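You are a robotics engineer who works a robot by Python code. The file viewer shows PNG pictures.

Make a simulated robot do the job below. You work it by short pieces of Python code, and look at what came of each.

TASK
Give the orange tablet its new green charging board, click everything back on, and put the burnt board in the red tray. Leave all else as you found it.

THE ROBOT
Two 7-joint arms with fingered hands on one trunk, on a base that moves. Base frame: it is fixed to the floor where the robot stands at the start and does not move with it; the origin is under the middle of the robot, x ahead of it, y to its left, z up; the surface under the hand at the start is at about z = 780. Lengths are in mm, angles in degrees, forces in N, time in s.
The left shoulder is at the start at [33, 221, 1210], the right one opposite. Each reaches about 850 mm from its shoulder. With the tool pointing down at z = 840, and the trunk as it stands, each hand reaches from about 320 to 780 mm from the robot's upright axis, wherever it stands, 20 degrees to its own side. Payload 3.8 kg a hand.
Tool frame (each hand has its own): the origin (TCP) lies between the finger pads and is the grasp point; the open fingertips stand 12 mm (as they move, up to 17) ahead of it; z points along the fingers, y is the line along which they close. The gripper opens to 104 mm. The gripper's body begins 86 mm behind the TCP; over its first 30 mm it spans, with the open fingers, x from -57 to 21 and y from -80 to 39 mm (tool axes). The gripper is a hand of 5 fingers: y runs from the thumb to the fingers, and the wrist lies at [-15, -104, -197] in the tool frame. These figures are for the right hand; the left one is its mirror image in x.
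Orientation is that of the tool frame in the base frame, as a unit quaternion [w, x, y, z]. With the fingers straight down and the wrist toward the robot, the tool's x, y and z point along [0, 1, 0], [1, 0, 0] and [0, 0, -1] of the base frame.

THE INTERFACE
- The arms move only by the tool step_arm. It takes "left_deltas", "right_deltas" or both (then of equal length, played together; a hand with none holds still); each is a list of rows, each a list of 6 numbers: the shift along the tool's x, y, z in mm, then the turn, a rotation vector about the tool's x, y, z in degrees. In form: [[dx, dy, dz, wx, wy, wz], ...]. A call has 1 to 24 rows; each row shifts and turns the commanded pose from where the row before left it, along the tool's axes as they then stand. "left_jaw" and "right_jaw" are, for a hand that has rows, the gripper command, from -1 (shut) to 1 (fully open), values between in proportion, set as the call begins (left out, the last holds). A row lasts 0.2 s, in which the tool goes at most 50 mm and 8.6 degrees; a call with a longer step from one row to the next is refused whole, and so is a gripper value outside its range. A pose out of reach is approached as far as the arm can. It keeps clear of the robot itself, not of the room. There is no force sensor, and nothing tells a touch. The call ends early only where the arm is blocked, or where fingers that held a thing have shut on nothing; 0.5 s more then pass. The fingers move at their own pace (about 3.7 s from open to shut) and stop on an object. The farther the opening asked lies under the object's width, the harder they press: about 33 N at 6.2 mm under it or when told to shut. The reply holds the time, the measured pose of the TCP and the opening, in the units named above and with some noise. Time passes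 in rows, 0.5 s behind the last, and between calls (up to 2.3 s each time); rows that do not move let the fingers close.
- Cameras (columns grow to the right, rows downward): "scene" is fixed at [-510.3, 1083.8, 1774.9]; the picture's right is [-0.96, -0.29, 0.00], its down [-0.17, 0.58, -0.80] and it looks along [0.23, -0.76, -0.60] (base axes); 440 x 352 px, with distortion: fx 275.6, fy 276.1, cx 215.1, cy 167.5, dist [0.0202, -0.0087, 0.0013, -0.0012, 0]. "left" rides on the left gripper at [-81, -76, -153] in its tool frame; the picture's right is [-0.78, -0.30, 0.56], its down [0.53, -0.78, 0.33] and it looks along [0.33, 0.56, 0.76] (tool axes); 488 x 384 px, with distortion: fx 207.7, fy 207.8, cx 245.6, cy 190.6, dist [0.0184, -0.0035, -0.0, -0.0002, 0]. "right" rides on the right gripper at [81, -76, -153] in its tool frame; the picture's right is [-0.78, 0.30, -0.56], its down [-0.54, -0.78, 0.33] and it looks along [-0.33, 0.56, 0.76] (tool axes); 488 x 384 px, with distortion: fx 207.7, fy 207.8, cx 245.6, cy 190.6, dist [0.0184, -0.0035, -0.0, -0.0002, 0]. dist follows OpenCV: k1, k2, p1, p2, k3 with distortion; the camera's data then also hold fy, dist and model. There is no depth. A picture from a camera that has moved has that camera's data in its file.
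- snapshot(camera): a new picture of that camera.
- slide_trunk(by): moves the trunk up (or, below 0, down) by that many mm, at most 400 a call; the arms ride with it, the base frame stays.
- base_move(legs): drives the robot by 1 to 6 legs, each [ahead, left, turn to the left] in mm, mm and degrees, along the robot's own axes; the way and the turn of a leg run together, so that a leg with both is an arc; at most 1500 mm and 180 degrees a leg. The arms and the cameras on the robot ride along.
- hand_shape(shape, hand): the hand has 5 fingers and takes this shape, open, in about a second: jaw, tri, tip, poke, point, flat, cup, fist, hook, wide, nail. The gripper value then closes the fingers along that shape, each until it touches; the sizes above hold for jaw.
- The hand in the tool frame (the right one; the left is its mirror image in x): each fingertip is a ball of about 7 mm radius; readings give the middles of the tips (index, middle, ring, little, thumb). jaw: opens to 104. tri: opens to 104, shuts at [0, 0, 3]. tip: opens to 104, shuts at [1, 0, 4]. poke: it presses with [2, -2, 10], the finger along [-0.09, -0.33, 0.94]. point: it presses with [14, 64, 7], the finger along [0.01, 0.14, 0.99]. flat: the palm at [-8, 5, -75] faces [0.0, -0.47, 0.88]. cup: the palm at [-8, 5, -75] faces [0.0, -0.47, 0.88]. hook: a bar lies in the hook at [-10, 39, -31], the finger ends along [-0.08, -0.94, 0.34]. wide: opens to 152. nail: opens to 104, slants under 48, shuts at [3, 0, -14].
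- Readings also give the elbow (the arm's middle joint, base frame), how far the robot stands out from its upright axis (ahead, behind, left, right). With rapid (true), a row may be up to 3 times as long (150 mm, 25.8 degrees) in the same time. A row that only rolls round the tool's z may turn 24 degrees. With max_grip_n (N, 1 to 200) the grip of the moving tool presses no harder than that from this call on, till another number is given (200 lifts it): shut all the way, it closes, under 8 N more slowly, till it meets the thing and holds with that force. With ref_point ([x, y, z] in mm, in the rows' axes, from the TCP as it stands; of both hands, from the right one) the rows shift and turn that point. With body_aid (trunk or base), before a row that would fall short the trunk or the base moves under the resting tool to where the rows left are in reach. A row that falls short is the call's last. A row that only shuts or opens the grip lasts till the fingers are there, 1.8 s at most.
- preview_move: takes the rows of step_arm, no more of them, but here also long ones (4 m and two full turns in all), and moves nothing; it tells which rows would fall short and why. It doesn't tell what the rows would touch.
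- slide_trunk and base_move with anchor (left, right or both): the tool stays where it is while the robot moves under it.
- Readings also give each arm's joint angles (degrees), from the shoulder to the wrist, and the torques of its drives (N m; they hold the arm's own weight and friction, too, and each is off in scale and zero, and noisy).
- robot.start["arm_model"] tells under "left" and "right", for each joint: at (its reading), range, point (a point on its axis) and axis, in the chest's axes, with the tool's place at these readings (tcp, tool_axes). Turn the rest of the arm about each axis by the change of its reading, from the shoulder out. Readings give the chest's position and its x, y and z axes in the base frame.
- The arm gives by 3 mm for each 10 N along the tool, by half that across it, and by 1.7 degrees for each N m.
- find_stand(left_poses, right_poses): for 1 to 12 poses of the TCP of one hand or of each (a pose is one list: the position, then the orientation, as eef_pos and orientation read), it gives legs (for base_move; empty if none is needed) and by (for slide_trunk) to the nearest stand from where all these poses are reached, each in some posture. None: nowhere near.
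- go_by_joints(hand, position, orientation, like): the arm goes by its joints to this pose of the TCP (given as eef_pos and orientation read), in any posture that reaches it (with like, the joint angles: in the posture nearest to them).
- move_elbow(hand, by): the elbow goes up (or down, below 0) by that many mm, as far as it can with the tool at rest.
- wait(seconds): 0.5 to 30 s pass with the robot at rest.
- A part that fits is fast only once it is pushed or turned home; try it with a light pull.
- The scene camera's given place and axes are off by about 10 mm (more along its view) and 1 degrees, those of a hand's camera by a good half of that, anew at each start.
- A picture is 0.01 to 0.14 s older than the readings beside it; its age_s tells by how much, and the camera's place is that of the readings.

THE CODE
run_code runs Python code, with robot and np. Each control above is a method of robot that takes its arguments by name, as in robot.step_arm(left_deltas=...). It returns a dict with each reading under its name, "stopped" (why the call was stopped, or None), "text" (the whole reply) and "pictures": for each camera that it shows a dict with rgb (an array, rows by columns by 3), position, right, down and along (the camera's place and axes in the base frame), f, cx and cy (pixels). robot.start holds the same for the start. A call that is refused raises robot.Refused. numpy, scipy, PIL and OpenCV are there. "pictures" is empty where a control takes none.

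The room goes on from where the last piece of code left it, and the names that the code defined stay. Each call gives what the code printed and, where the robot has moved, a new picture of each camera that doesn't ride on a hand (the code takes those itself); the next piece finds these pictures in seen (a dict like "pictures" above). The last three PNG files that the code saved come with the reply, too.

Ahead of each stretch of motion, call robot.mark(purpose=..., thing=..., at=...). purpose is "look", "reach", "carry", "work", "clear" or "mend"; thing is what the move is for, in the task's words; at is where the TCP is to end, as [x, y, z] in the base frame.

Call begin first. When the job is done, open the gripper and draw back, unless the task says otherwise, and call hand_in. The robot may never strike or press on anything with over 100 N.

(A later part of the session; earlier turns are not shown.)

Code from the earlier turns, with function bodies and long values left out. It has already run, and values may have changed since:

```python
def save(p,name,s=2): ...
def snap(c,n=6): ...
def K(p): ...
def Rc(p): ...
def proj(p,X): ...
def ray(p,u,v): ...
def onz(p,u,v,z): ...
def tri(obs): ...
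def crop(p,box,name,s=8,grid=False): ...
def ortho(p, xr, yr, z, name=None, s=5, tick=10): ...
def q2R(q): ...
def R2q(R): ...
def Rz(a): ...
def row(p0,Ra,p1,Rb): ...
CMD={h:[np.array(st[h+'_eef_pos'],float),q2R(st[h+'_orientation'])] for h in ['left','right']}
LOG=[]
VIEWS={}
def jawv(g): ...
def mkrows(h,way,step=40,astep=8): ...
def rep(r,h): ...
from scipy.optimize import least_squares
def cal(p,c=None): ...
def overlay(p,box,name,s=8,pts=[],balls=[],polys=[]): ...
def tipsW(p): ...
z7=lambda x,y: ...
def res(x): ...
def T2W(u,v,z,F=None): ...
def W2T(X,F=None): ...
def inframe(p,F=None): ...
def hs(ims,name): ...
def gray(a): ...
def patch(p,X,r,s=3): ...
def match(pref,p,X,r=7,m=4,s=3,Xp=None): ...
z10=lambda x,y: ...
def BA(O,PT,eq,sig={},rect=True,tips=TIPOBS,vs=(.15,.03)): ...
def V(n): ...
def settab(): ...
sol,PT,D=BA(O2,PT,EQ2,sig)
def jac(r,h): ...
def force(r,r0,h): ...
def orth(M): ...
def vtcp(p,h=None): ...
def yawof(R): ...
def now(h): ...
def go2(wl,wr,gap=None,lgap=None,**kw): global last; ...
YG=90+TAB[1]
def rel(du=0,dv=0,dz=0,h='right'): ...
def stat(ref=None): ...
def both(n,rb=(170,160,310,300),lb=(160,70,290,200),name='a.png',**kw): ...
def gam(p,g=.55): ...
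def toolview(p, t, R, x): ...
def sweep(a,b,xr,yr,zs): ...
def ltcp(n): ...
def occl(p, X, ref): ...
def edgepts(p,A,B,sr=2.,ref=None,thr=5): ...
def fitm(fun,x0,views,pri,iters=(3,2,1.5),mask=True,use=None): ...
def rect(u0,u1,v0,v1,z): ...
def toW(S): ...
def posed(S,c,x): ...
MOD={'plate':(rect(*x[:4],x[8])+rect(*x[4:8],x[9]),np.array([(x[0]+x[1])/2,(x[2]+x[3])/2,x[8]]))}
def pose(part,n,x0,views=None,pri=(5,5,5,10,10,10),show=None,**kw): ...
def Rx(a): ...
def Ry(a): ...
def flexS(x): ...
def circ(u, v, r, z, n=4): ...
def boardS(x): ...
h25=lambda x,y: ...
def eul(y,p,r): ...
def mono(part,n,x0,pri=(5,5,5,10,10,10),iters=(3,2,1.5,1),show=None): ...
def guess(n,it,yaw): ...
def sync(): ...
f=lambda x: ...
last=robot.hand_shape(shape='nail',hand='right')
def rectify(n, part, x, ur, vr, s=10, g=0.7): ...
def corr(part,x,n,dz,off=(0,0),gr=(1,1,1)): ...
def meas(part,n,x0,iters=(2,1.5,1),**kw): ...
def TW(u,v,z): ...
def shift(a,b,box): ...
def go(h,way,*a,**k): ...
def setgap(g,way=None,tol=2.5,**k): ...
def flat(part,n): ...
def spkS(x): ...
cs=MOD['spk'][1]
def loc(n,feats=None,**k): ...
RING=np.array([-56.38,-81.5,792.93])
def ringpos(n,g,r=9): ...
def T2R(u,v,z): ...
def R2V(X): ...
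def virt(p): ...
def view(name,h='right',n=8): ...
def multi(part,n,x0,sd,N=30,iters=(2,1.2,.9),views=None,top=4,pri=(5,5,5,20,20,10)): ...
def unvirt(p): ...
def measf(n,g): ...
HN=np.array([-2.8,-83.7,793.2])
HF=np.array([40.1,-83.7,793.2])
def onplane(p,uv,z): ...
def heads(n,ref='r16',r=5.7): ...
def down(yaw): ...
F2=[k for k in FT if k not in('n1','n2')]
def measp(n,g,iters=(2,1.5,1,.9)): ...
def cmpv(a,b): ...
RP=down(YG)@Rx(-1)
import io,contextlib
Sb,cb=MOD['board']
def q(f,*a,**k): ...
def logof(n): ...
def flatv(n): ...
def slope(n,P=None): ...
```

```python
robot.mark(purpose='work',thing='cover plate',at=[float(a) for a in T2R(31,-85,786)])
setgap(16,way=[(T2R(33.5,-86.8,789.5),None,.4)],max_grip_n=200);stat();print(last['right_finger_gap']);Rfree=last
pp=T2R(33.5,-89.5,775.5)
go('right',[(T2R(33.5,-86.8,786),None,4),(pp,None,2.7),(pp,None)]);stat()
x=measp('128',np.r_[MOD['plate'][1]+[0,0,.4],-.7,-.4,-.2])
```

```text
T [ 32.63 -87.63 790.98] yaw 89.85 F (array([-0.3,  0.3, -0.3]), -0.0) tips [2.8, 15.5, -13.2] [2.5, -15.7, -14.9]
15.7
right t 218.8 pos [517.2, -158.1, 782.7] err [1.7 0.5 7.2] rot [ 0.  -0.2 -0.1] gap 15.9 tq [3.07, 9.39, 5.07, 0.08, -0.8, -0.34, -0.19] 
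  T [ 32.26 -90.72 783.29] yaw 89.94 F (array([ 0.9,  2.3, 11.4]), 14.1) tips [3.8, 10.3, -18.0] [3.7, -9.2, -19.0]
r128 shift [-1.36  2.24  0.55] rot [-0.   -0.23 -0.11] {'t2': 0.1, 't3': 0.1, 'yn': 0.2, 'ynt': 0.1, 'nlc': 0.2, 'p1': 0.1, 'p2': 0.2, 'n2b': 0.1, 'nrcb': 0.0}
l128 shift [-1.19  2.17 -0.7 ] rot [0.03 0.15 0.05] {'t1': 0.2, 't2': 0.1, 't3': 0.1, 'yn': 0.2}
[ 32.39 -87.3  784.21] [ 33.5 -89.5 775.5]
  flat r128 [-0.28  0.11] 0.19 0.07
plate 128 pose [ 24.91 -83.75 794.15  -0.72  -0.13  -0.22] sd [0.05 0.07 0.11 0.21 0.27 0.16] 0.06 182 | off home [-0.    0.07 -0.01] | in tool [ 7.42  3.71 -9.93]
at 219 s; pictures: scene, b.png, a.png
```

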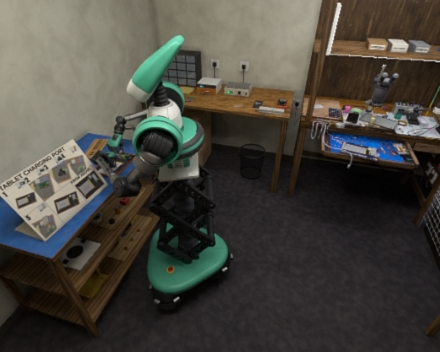

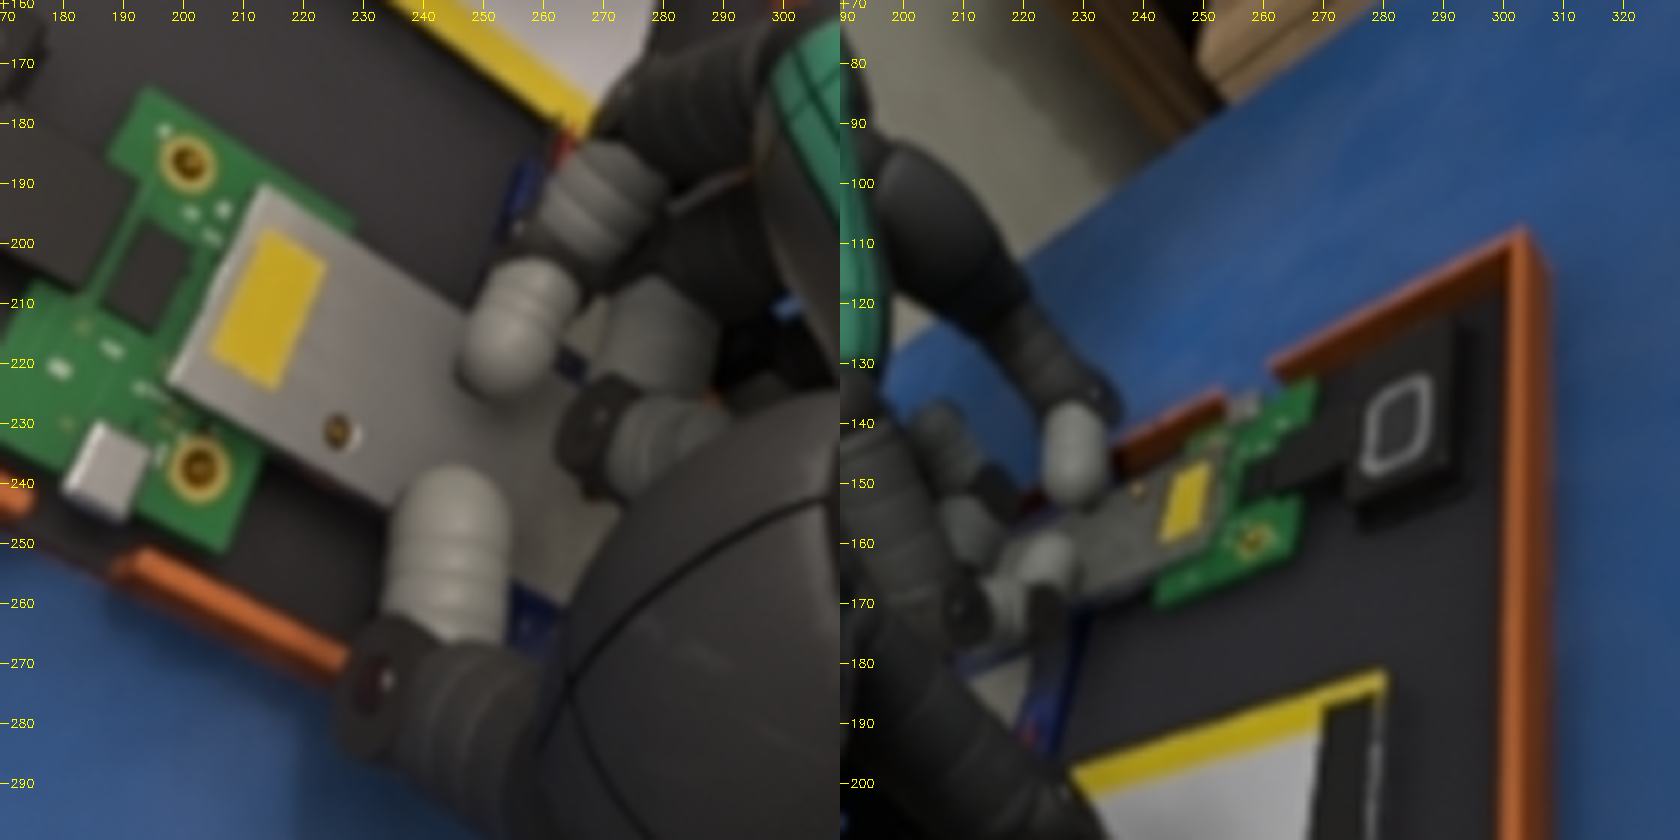

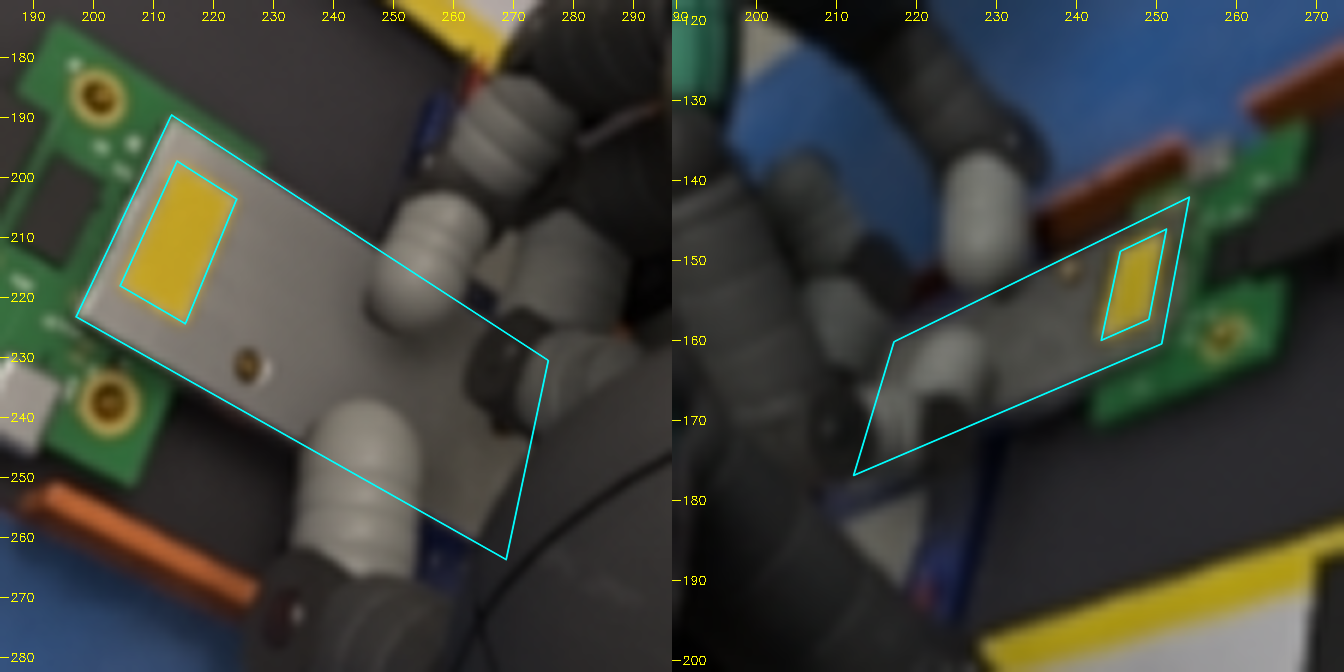

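```python
go('right',[(T2R(33.5,-86.8,786),None,2.7),(T2R(33,-86.3,791),None,5)]);stat();Rfree=last
x=measp('129',np.r_[MOD['plate'][1]+[0,0,.4],-.7,-.4,-.2])
```

```text
right t 220.5 pos [515.8, -155.7, 791.8] err [ 0.6 -0.4  0.8] rot [-0.3 -0.2 -0.1] gap 15.9 tq [6.84, 10.57, 9.09, 2.61, 0.71, 0.17, 0.03] 
  T [ 30.68 -87.46 793.47] yaw 89.83 F (array([ 0.4, -0. , -0.1]), -0.0) tips [2.5, 14.8, -13.6] [3.5, -15.7, -15.5]
r129 shift [-0.55  2.43 -1.65] rot [0.05 0.06 0.03] {'t2': 0.1, 't3': 0.2, 'yn': 0.2, 'ynt': 0.0, 'nlc': 0.1, 'p1': 0.1, 'p2': 0.2, 'n2b': 0.1, 'nrcb': 0.1}
l129 shift [-0.84  1.12 -1.24] rot [0.06 0.09 0.1 ] {'t1': 0.1, 't2': 0.1, 't3': 0.1, 'yn': 0.2}
[ 31.07 -84.25 791.7 ] [ 33.  -86.3 791. ]
  flat r129 [-0.28  0.11] 0.16 0.07
plate 129 pose [ 24.88 -83.81 794.22  -0.93  -0.26  -0.31] sd [0.05 0.06 0.08 0.21 0.21 0.14] 0.08 197 | off home [-0.03  0.01  0.06] | in tool [ 6.19  0.45 -2.53]
at 221 s; pictures: scene, b.png, a.png
```

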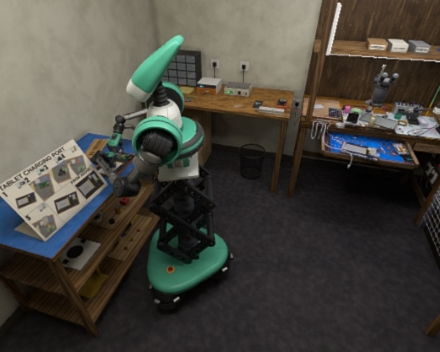

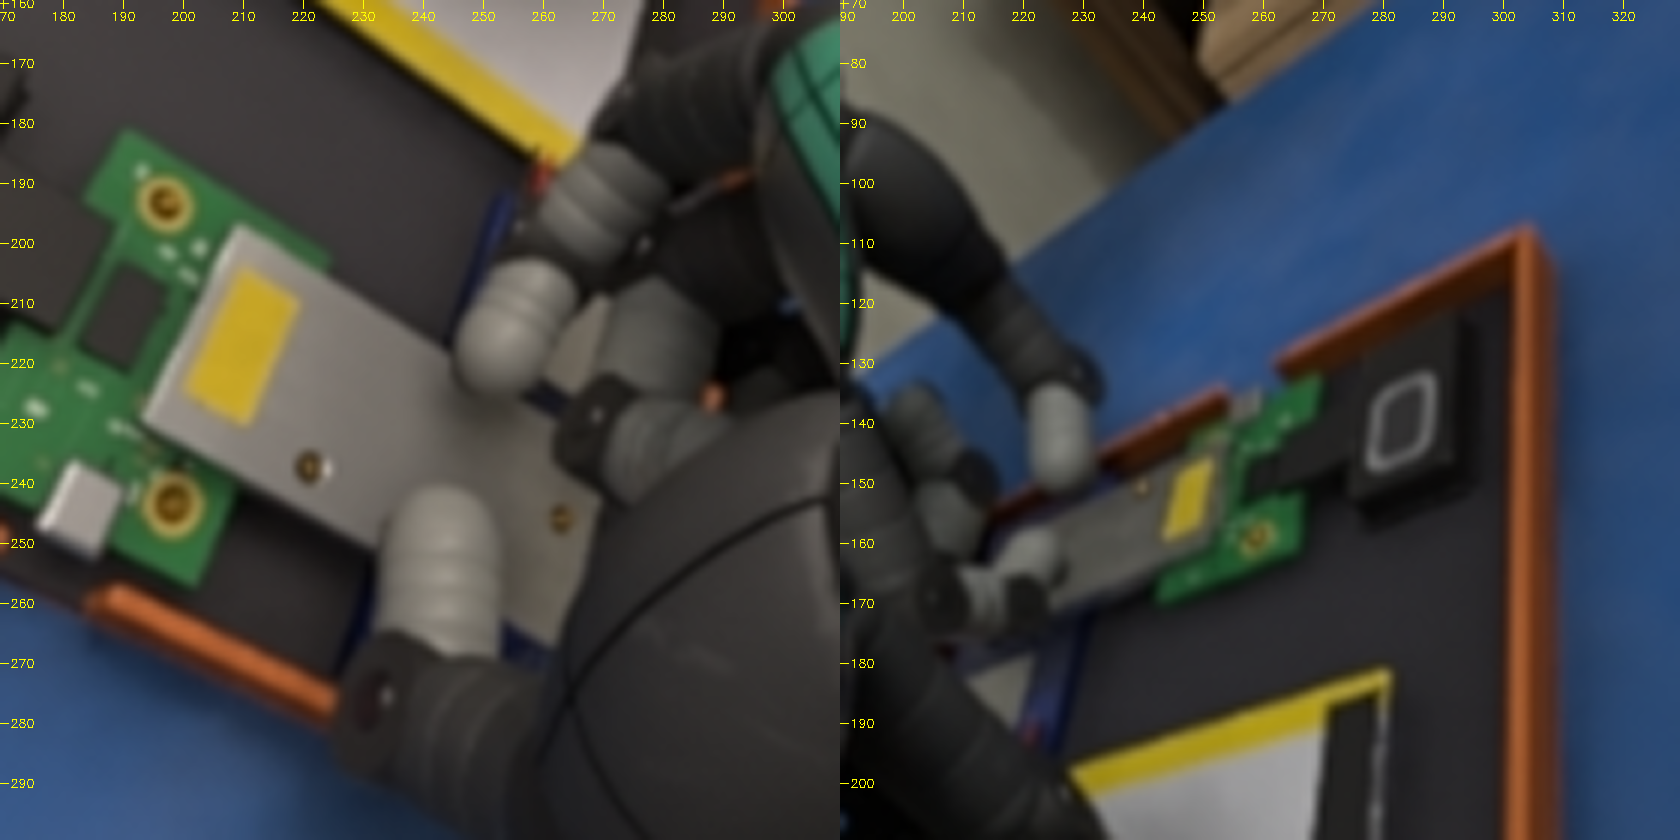

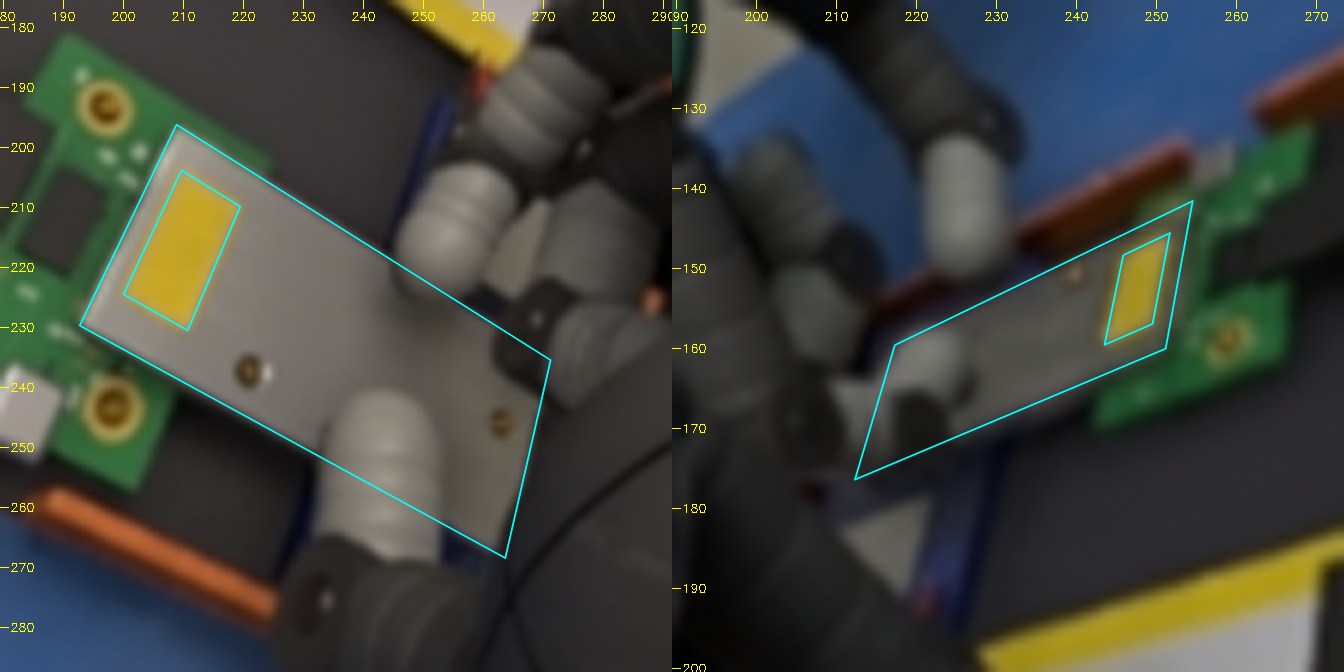

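```python
for a,b in [('94','95'),('94','96'),('94','97'),('94','98'),('94','99'),('99','98'),('99','97'),('99','100'),('121','119'),('121','120'),('121','116')]:
    f=lambda bx:(shift('l'+a,'l'+b,bx) or [None])[0]
    print(a,b,'bench',f((330,60,380,140)),'corner',f((275,103,312,155)),'rim',f((243,128,275,141)),'yellow',f((262,175,310,200)))
d=ringpos('129',(0,0,0))
for n in ['l83','l87','l100','l129']:
    uv,mx=match(V('l22'),V(n),T2W(*RING),9,4);print(n,onplane(V(n),uv,RING[2])-RING[:2],mx)
for n in ['96','97','98','99']:
    loc('r'+n,F2,m=7,pri=(3,.3),verbose=False);heads('r'+n,'r96');heads('r'+n,'r16')
save(VIEWS['r129'],'a.png')
```

```text
94 95 bench [0.02 0.03] corner [ 0.05 -0.09] rim [0.07 0.02] yellow [ 0.05 -0.17]
94 96 bench [-0.14  0.15] corner [-0.37  0.32] rim [-0.17  0.36] yellow [-0.38  0.1 ]
94 97 bench [0.   0.08] corner [-0.11 -0.23] rim [ 0.04 -0.19] yellow [-0.12 -0.52]
94 98 bench [ 0.   -0.02] corner [-0.05 -0.33] rim [ 0.16 -0.43] yellow [-0.03 -0.61]
94 99 bench [-0.03  0.05] corner [-0.28 -0.3 ] rim [-0.25 -0.19] yellow [-0.29 -0.62]
99 98 bench [ 0.03 -0.08] corner [ 0.25 -0.04] rim [ 0.34 -0.24] yellow [0.26 0.04]
99 97 bench [0.01 0.04] corner [0.18 0.06] rim [ 0.28 -0.03] yellow [0.17 0.17]
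99 100 bench [-0.01 -0.03] corner [-0.07  0.01] rim [0.29 0.23] yellow [-0.08 -0.04]
121 119 bench [0.07 0.02] corner [ 0.13 -0.08] rim [0.11 0.11] yellow [ 0.1  -0.07]
121 120 bench [0.05 0.02] corner [ 0.09 -0.07] rim [0.09 0.09] yellow [ 0.06 -0.06]
121 116 bench [0.03 0.08] corner [-0.04  0.2 ] rim [-0.    0.32] yellow [-0.02  0.18]
ring 129 off home [-0.52  0.08  0.1 ] res [ 0.22  0.04  0.32 -0.17] [0.92, 0.942] tcp off [83.64  1.91 10.3 ]
l83 [-0.01 -0.12] 0.9735075831413269
l87 [-0.13  0.16] 0.9062207341194153
l100 [-0.13  0.16] 0.9266837239265442
l129 [-0.03 -0.01] 0.9450551867485046
r96 [(array([0.02, 0.01]), 1.0), (array([0.02, 0.01]), 1.0)]
r96 [(array([ 0.07, -0.01]), 0.82), (array([0.18, 0.39]), 0.9)]
r97 [(array([0.01, 0.04]), 0.99), (array([0.15, 0.14]), 0.98)]
r97 [(array([0.07, 0.02]), 0.81), (array([0.3 , 0.09]), 0.9)]
r98 [(array([ 0.02, -0.02]), 0.99), (array([0.18, 0.14]), 0.98)]
r98 [(array([0.08, 0.  ]), 0.79), (array([0.35, 0.31]), 0.9)]
r99 [(array([0.1 , 0.12]), 0.98), (array([0.24, 0.28]), 0.95)]
r99 [(array([0.12, 0.17]), 0.83), (array([0.53, 1.78]), 0.86)]
at 221 s; pictures: a.png
```

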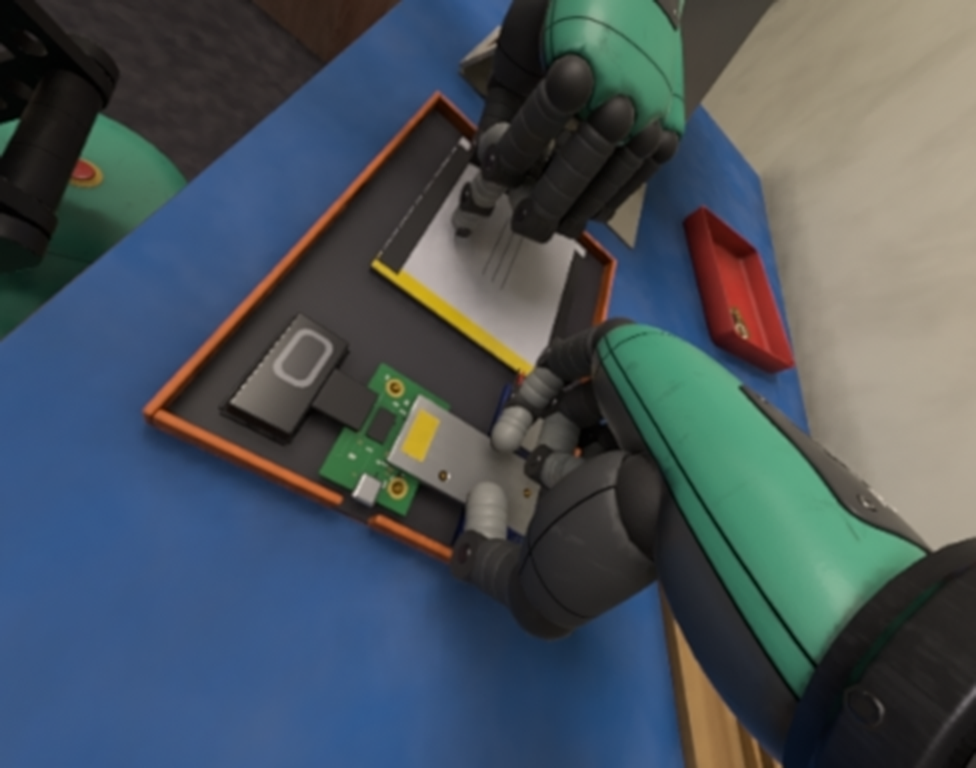

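```python
for n in ['11','12','101','102','103','104']:
    pose('flex',n,np.r_[MOD['flex'][1],0,0,0],iters=(1.2,.9,.9))
def tri(n,ref,H,r=6):
    obs={h:match(V(h+ref),V(h+n),T2W(*H),r,3) for h in 'rl'}
    if any(o[0] is None for o in obs.values()): return None
    so=least_squares(lambda d:np.concatenate([proj(V(h+n),T2W(*(H+d)))[0]-obs[h][0] for h in obs]),np.zeros(3));return so.x.round(2),[round(o[1],2) for o in obs.values()]
for n in ['11','101','102','103','104']:
    print(n,'near',tri(n,'12',HN),'far',tri(n,'12',HF),'post far',tri(n,'12',np.array([54.2,-81.4,792.])),'post near',tri(n,'12',np.array([12.4,-96,792.]),4))
hs([ortho(gam(inframe(V(n)),.7),(-20,62),(-105,-62),793.1,None,9) for n in ['r12','r102','l12','l102']],'a.png')
```

```text
flex 11 pose [ 18.41 -83.65 793.09  -0.44  -0.71  -0.63] sd [0.09 0.07 0.06 0.44 0.2  0.26] 0.1 153 | off home [-0.28  0.08 -0.03] | in tool [ 40.98 103.74  -5.04]
flex 12 pose [ 18.46 -83.68 793.1   -0.19  -0.62  -0.49] sd [0.08 0.07 0.06 0.41 0.2  0.27] 0.1 155 | off home [-0.23  0.05 -0.02] | in tool [ 42.68 104.3  -16.2 ]
flex 101 pose [ 18.65 -83.38 793.07  -0.35  -0.94  -1.65] sd [0.08 0.08 0.07 0.44 0.23 0.31] 0.12 151 | off home [-0.04  0.34 -0.04] | in tool [ 39.07 100.82  -7.65]
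flex 102 pose [ 18.56 -83.55 793.11   0.12  -0.67  -1.47] sd [0.07 0.09 0.07 0.4  0.23 0.32] 0.13 156 | off home [-0.13  0.17 -0.  ] | in tool [ 40.18 100.09 -16.45]
flex 103 pose [ 18.58 -83.35 793.04   0.02  -0.91  -1.79] sd [0.08 0.09 0.07 0.41 0.23 0.32] 0.12 155 | off home [-0.11  0.38 -0.08] | in tool [ 40.22 100.76 -16.61]
flex 104 pose [ 18.79 -83.31 793.    -0.3   -1.05  -1.73] sd [0.08 0.08 0.07 0.44 0.22 0.29] 0.11 153 | off home [ 0.1   0.41 -0.11] | in tool [ 40.27 100.2   -5.52]
11 near (array([-0.03, -0.07, -0.02]), [0.97, 0.95]) far (array([-0.02, -0.06, -0.07]), [0.97, 0.94]) post far (array([ 0.01, -0.19,  0.07]), [0.96, 0.99]) post near (array([-0.32, -0.09, -0.33]), [0.96, 0.92])
101 near (array([ 0.1 ,  0.4 , -0.06]), [0.91, 0.92]) far (array([-0.21, -0.38,  0.19]), [0.97, 0.96]) post far (array([0.04, 0.01, 0.29]), [0.97, 0.98]) post near (array([ 0.34, -0.08, -0.02]), [0.91, 0.88])
102 near (array([ 0.06,  0.39, -0.04]), [0.91, 0.92]) far (array([-0.25, -0.44,  0.29]), [0.96, 0.96]) post far (array([ 0.24, -0.04,  0.01]), [0.96, 0.98]) post near (array([-0.2 , -0.26,  0.17]), [0.95, 0.91])
103 near (array([ 0.21,  0.33, -0.15]), [0.89, 0.91]) far (array([-0.29, -0.34,  0.19]), [0.96, 0.96]) post far (array([0.16, 0.1 , 0.07]), [0.96, 0.98]) post near (array([ 0.08, -0.01,  0.08]), [0.94, 0.88])
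104 near (array([ 0.23,  0.29, -0.13]), [0.94, 0.92]) far (array([-0.05, -0.35,  0.24]), [0.97, 0.95]) post far (array([0.27, 0.05, 0.18]), [0.95, 0.98]) post near (array([ 0.39, -0.2 ,  0.04]), [0.94, 0.89])
at 221 s; pictures: a.png
```

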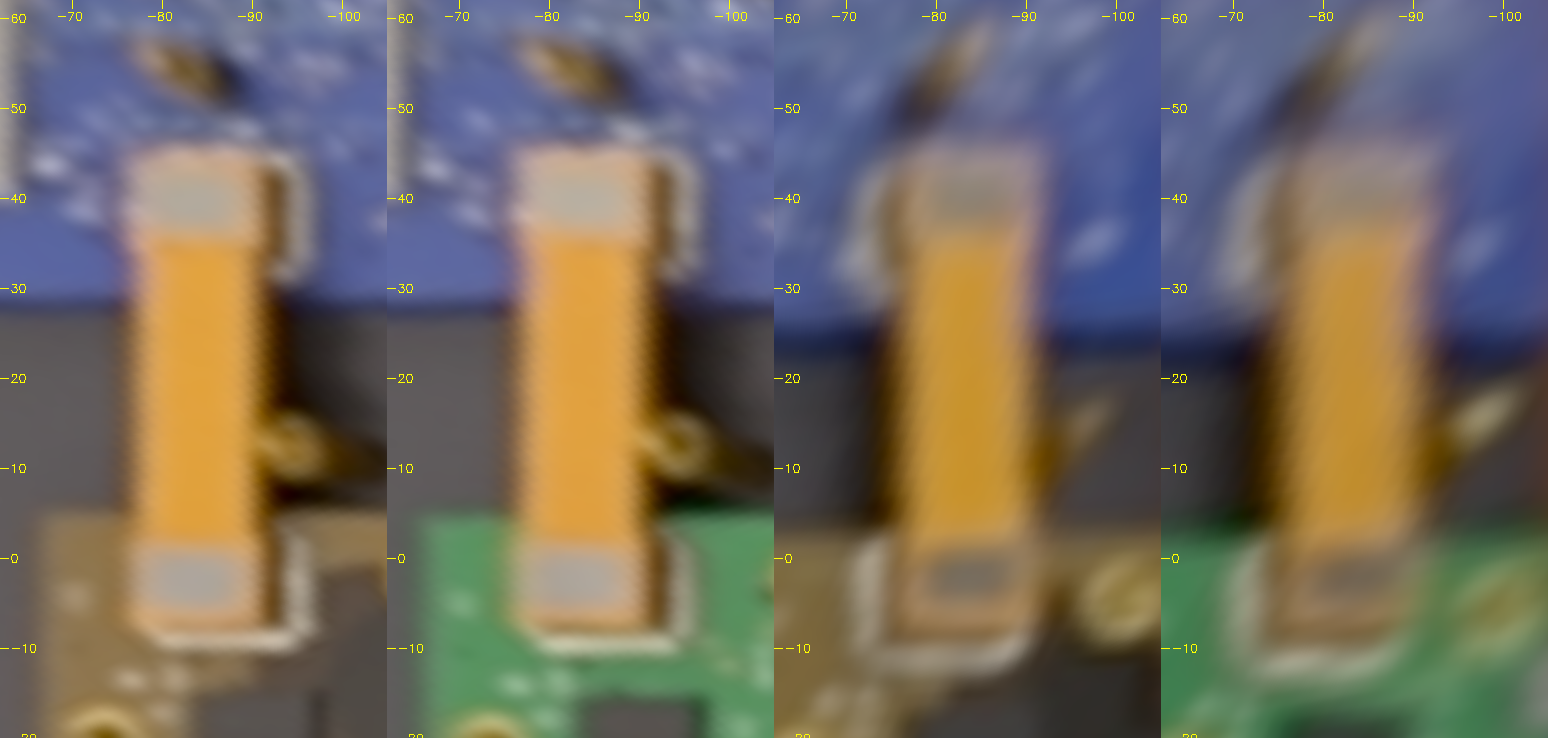

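```python
pl,pr=CMD['left'][0],CMD['right'][0]
wl=[(pl+[0,0,12],None),(pl+[-8,0,38],None),(pl+[-28,0,64],None),(pl+[-50,0,86],None),(pl+[-62,0,96],None)]
wr=[(pr+[0,0,14],None),(pr+[-8,-6,44],None),(pr+[-28,-20,72],None),(pr+[-52,-36,96],None),(pr+[-66,-45,108],None)]
rl,el=mkrows('left',wl,45);rr,er=mkrows('right',wr,45);print(len(rl),len(rr))
pv=robot.preview_move(left_deltas=rl,right_deltas=rr);print(pv['text'][:400])
robot.mark(purpose='clear',thing='orange tablet',at=[float(a) for a in er[0]])
last=robot.step_arm(left_deltas=rl,right_deltas=rr,left_jaw=1,right_jaw=1);CMD['left']=el;CMD['right']=er
print(last['stopped'],last['left_eef_pos'],last['right_eef_pos'],last['left_finger_gap'],last['right_finger_gap'])
view('r130');view('l130','left');save(VIEWS['r130'],'b.png');save(VIEWS['l130'],'c.png')
loc('r130',F2,m=7,pri=(3,.3));loc('l130',F2,m=7,pri=(3,.3))
x=pose('plate','130',np.r_[MOD['plate'][1],0,0,0],iters=(2,1.2,.9),show='a.png')
x=pose('spk','130',np.r_[cs,0,0,0],iters=(.9,.8,.8),pri=(3,3,3,2,2,3))
flat('board','r130');flat('board','l130')
```

```text
5 5
every row is in reach
left fingertips at the last pose, as now bent (base frame): [[397.0, -31.0, 893.0], [404.0, -14.0, 940.0], [417.0, -4.0, 946.0], [428.0, 3.0, 953.0], [390.0, -20.0, 934.0]]
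right fingertips at the last pose, as now bent (base frame): [[446.0, -185.0, 914.0], [455.0, -205.0, 948.0], [472.0, -209.0, 956.0], [483.0, -211.0, 962.0], [444.0, -216.0, 915.0]]
None [401.5, -29.2, 893.8] [445.5, -202.0, 898.9] 0.0 91.4
r130 shift [-0.33  3.8  -0.52] rot [ 0.08 -0.05  0.05] {'t1': 0.1, 't2': 0.3, 't3': 0.0, 't4': 0.1, 'yn': 0.2, 'yf': 0.1, 'nrc': 0.2, 'ynt': 0.1, 'nlc': 0.0, 'p1': 0.1, 'n2b': 0.3, 'nrcb': 0.2}
l130 shift [-0.13  1.71 -1.15] rot [0.1  0.1  0.09] {'t1': 0.1, 't2': 0.2, 't3': 0.0, 'yn': 0.2, 'ynt': 0.0}
plate 130 pose [ 24.82 -83.94 794.48  -0.32  -0.4   -0.38] sd [0.12 0.08 0.12 0.42 0.3  0.2 ] 0.11 153 | off home [-0.09 -0.12  0.32] | in tool [-60.19  49.79 106.  ]
spk 130 pose [-56.85 -85.65 793.19  -0.11   0.02   0.27] sd [0.18 0.19 0.33 1.31 1.49 1.33] 0.23 72 | off home [-0.24 -0.19  0.46] | in tool [ 21.48  47.78 106.91]
  flat r130 [-0.64 -0.05] 0.72 0.15
  flat l130 [ 0.05 -0.08] 0.35 0.24
at 223 s; pictures: scene, b.png, c.png, a.png
```

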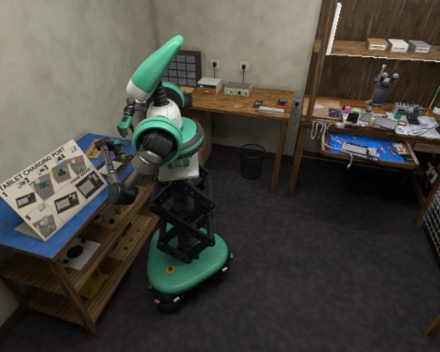

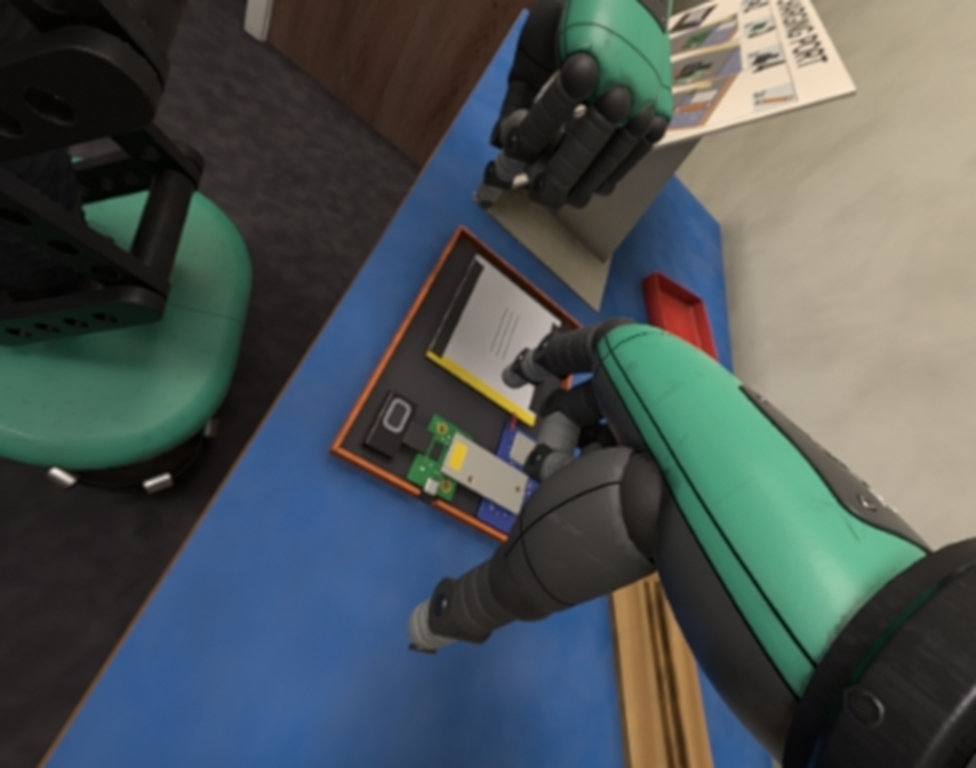

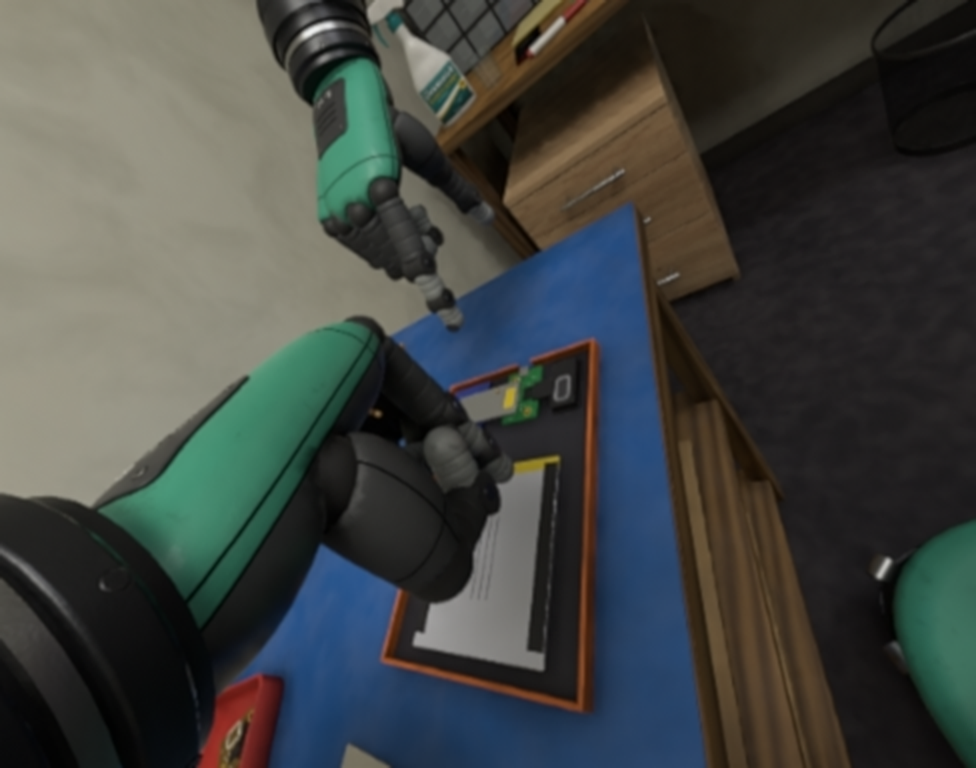

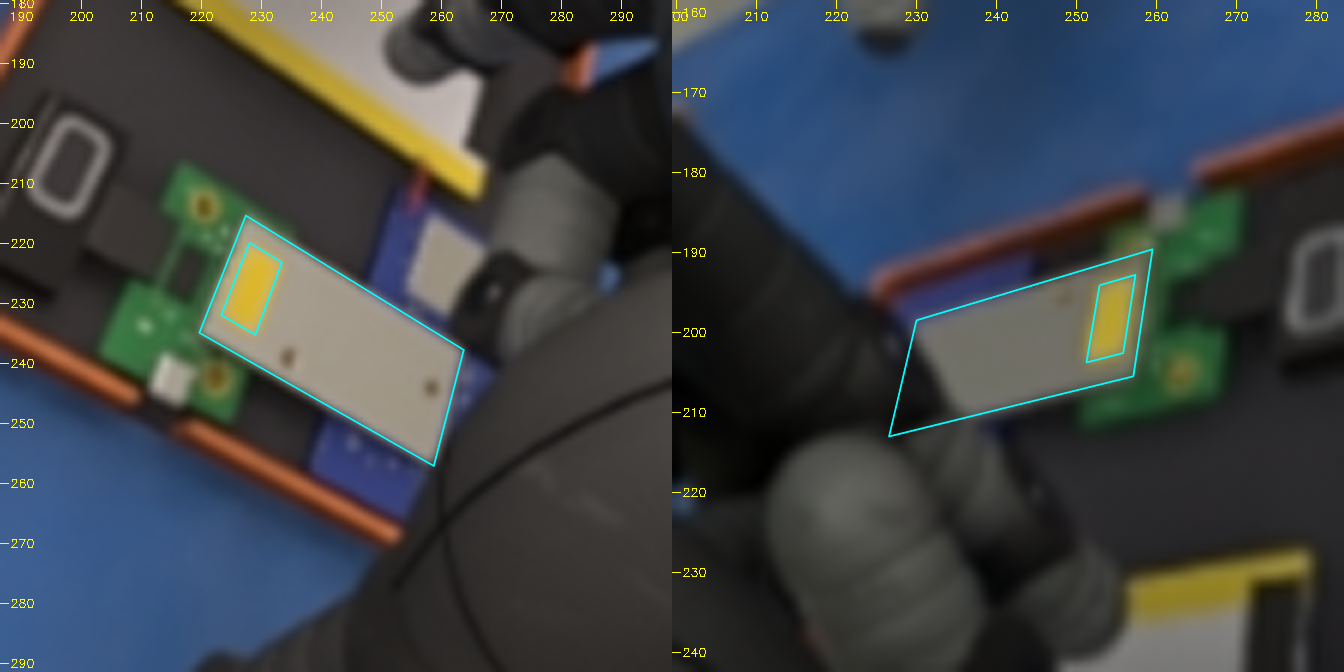

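Request:
hand_in()

```text
Handed in.
```

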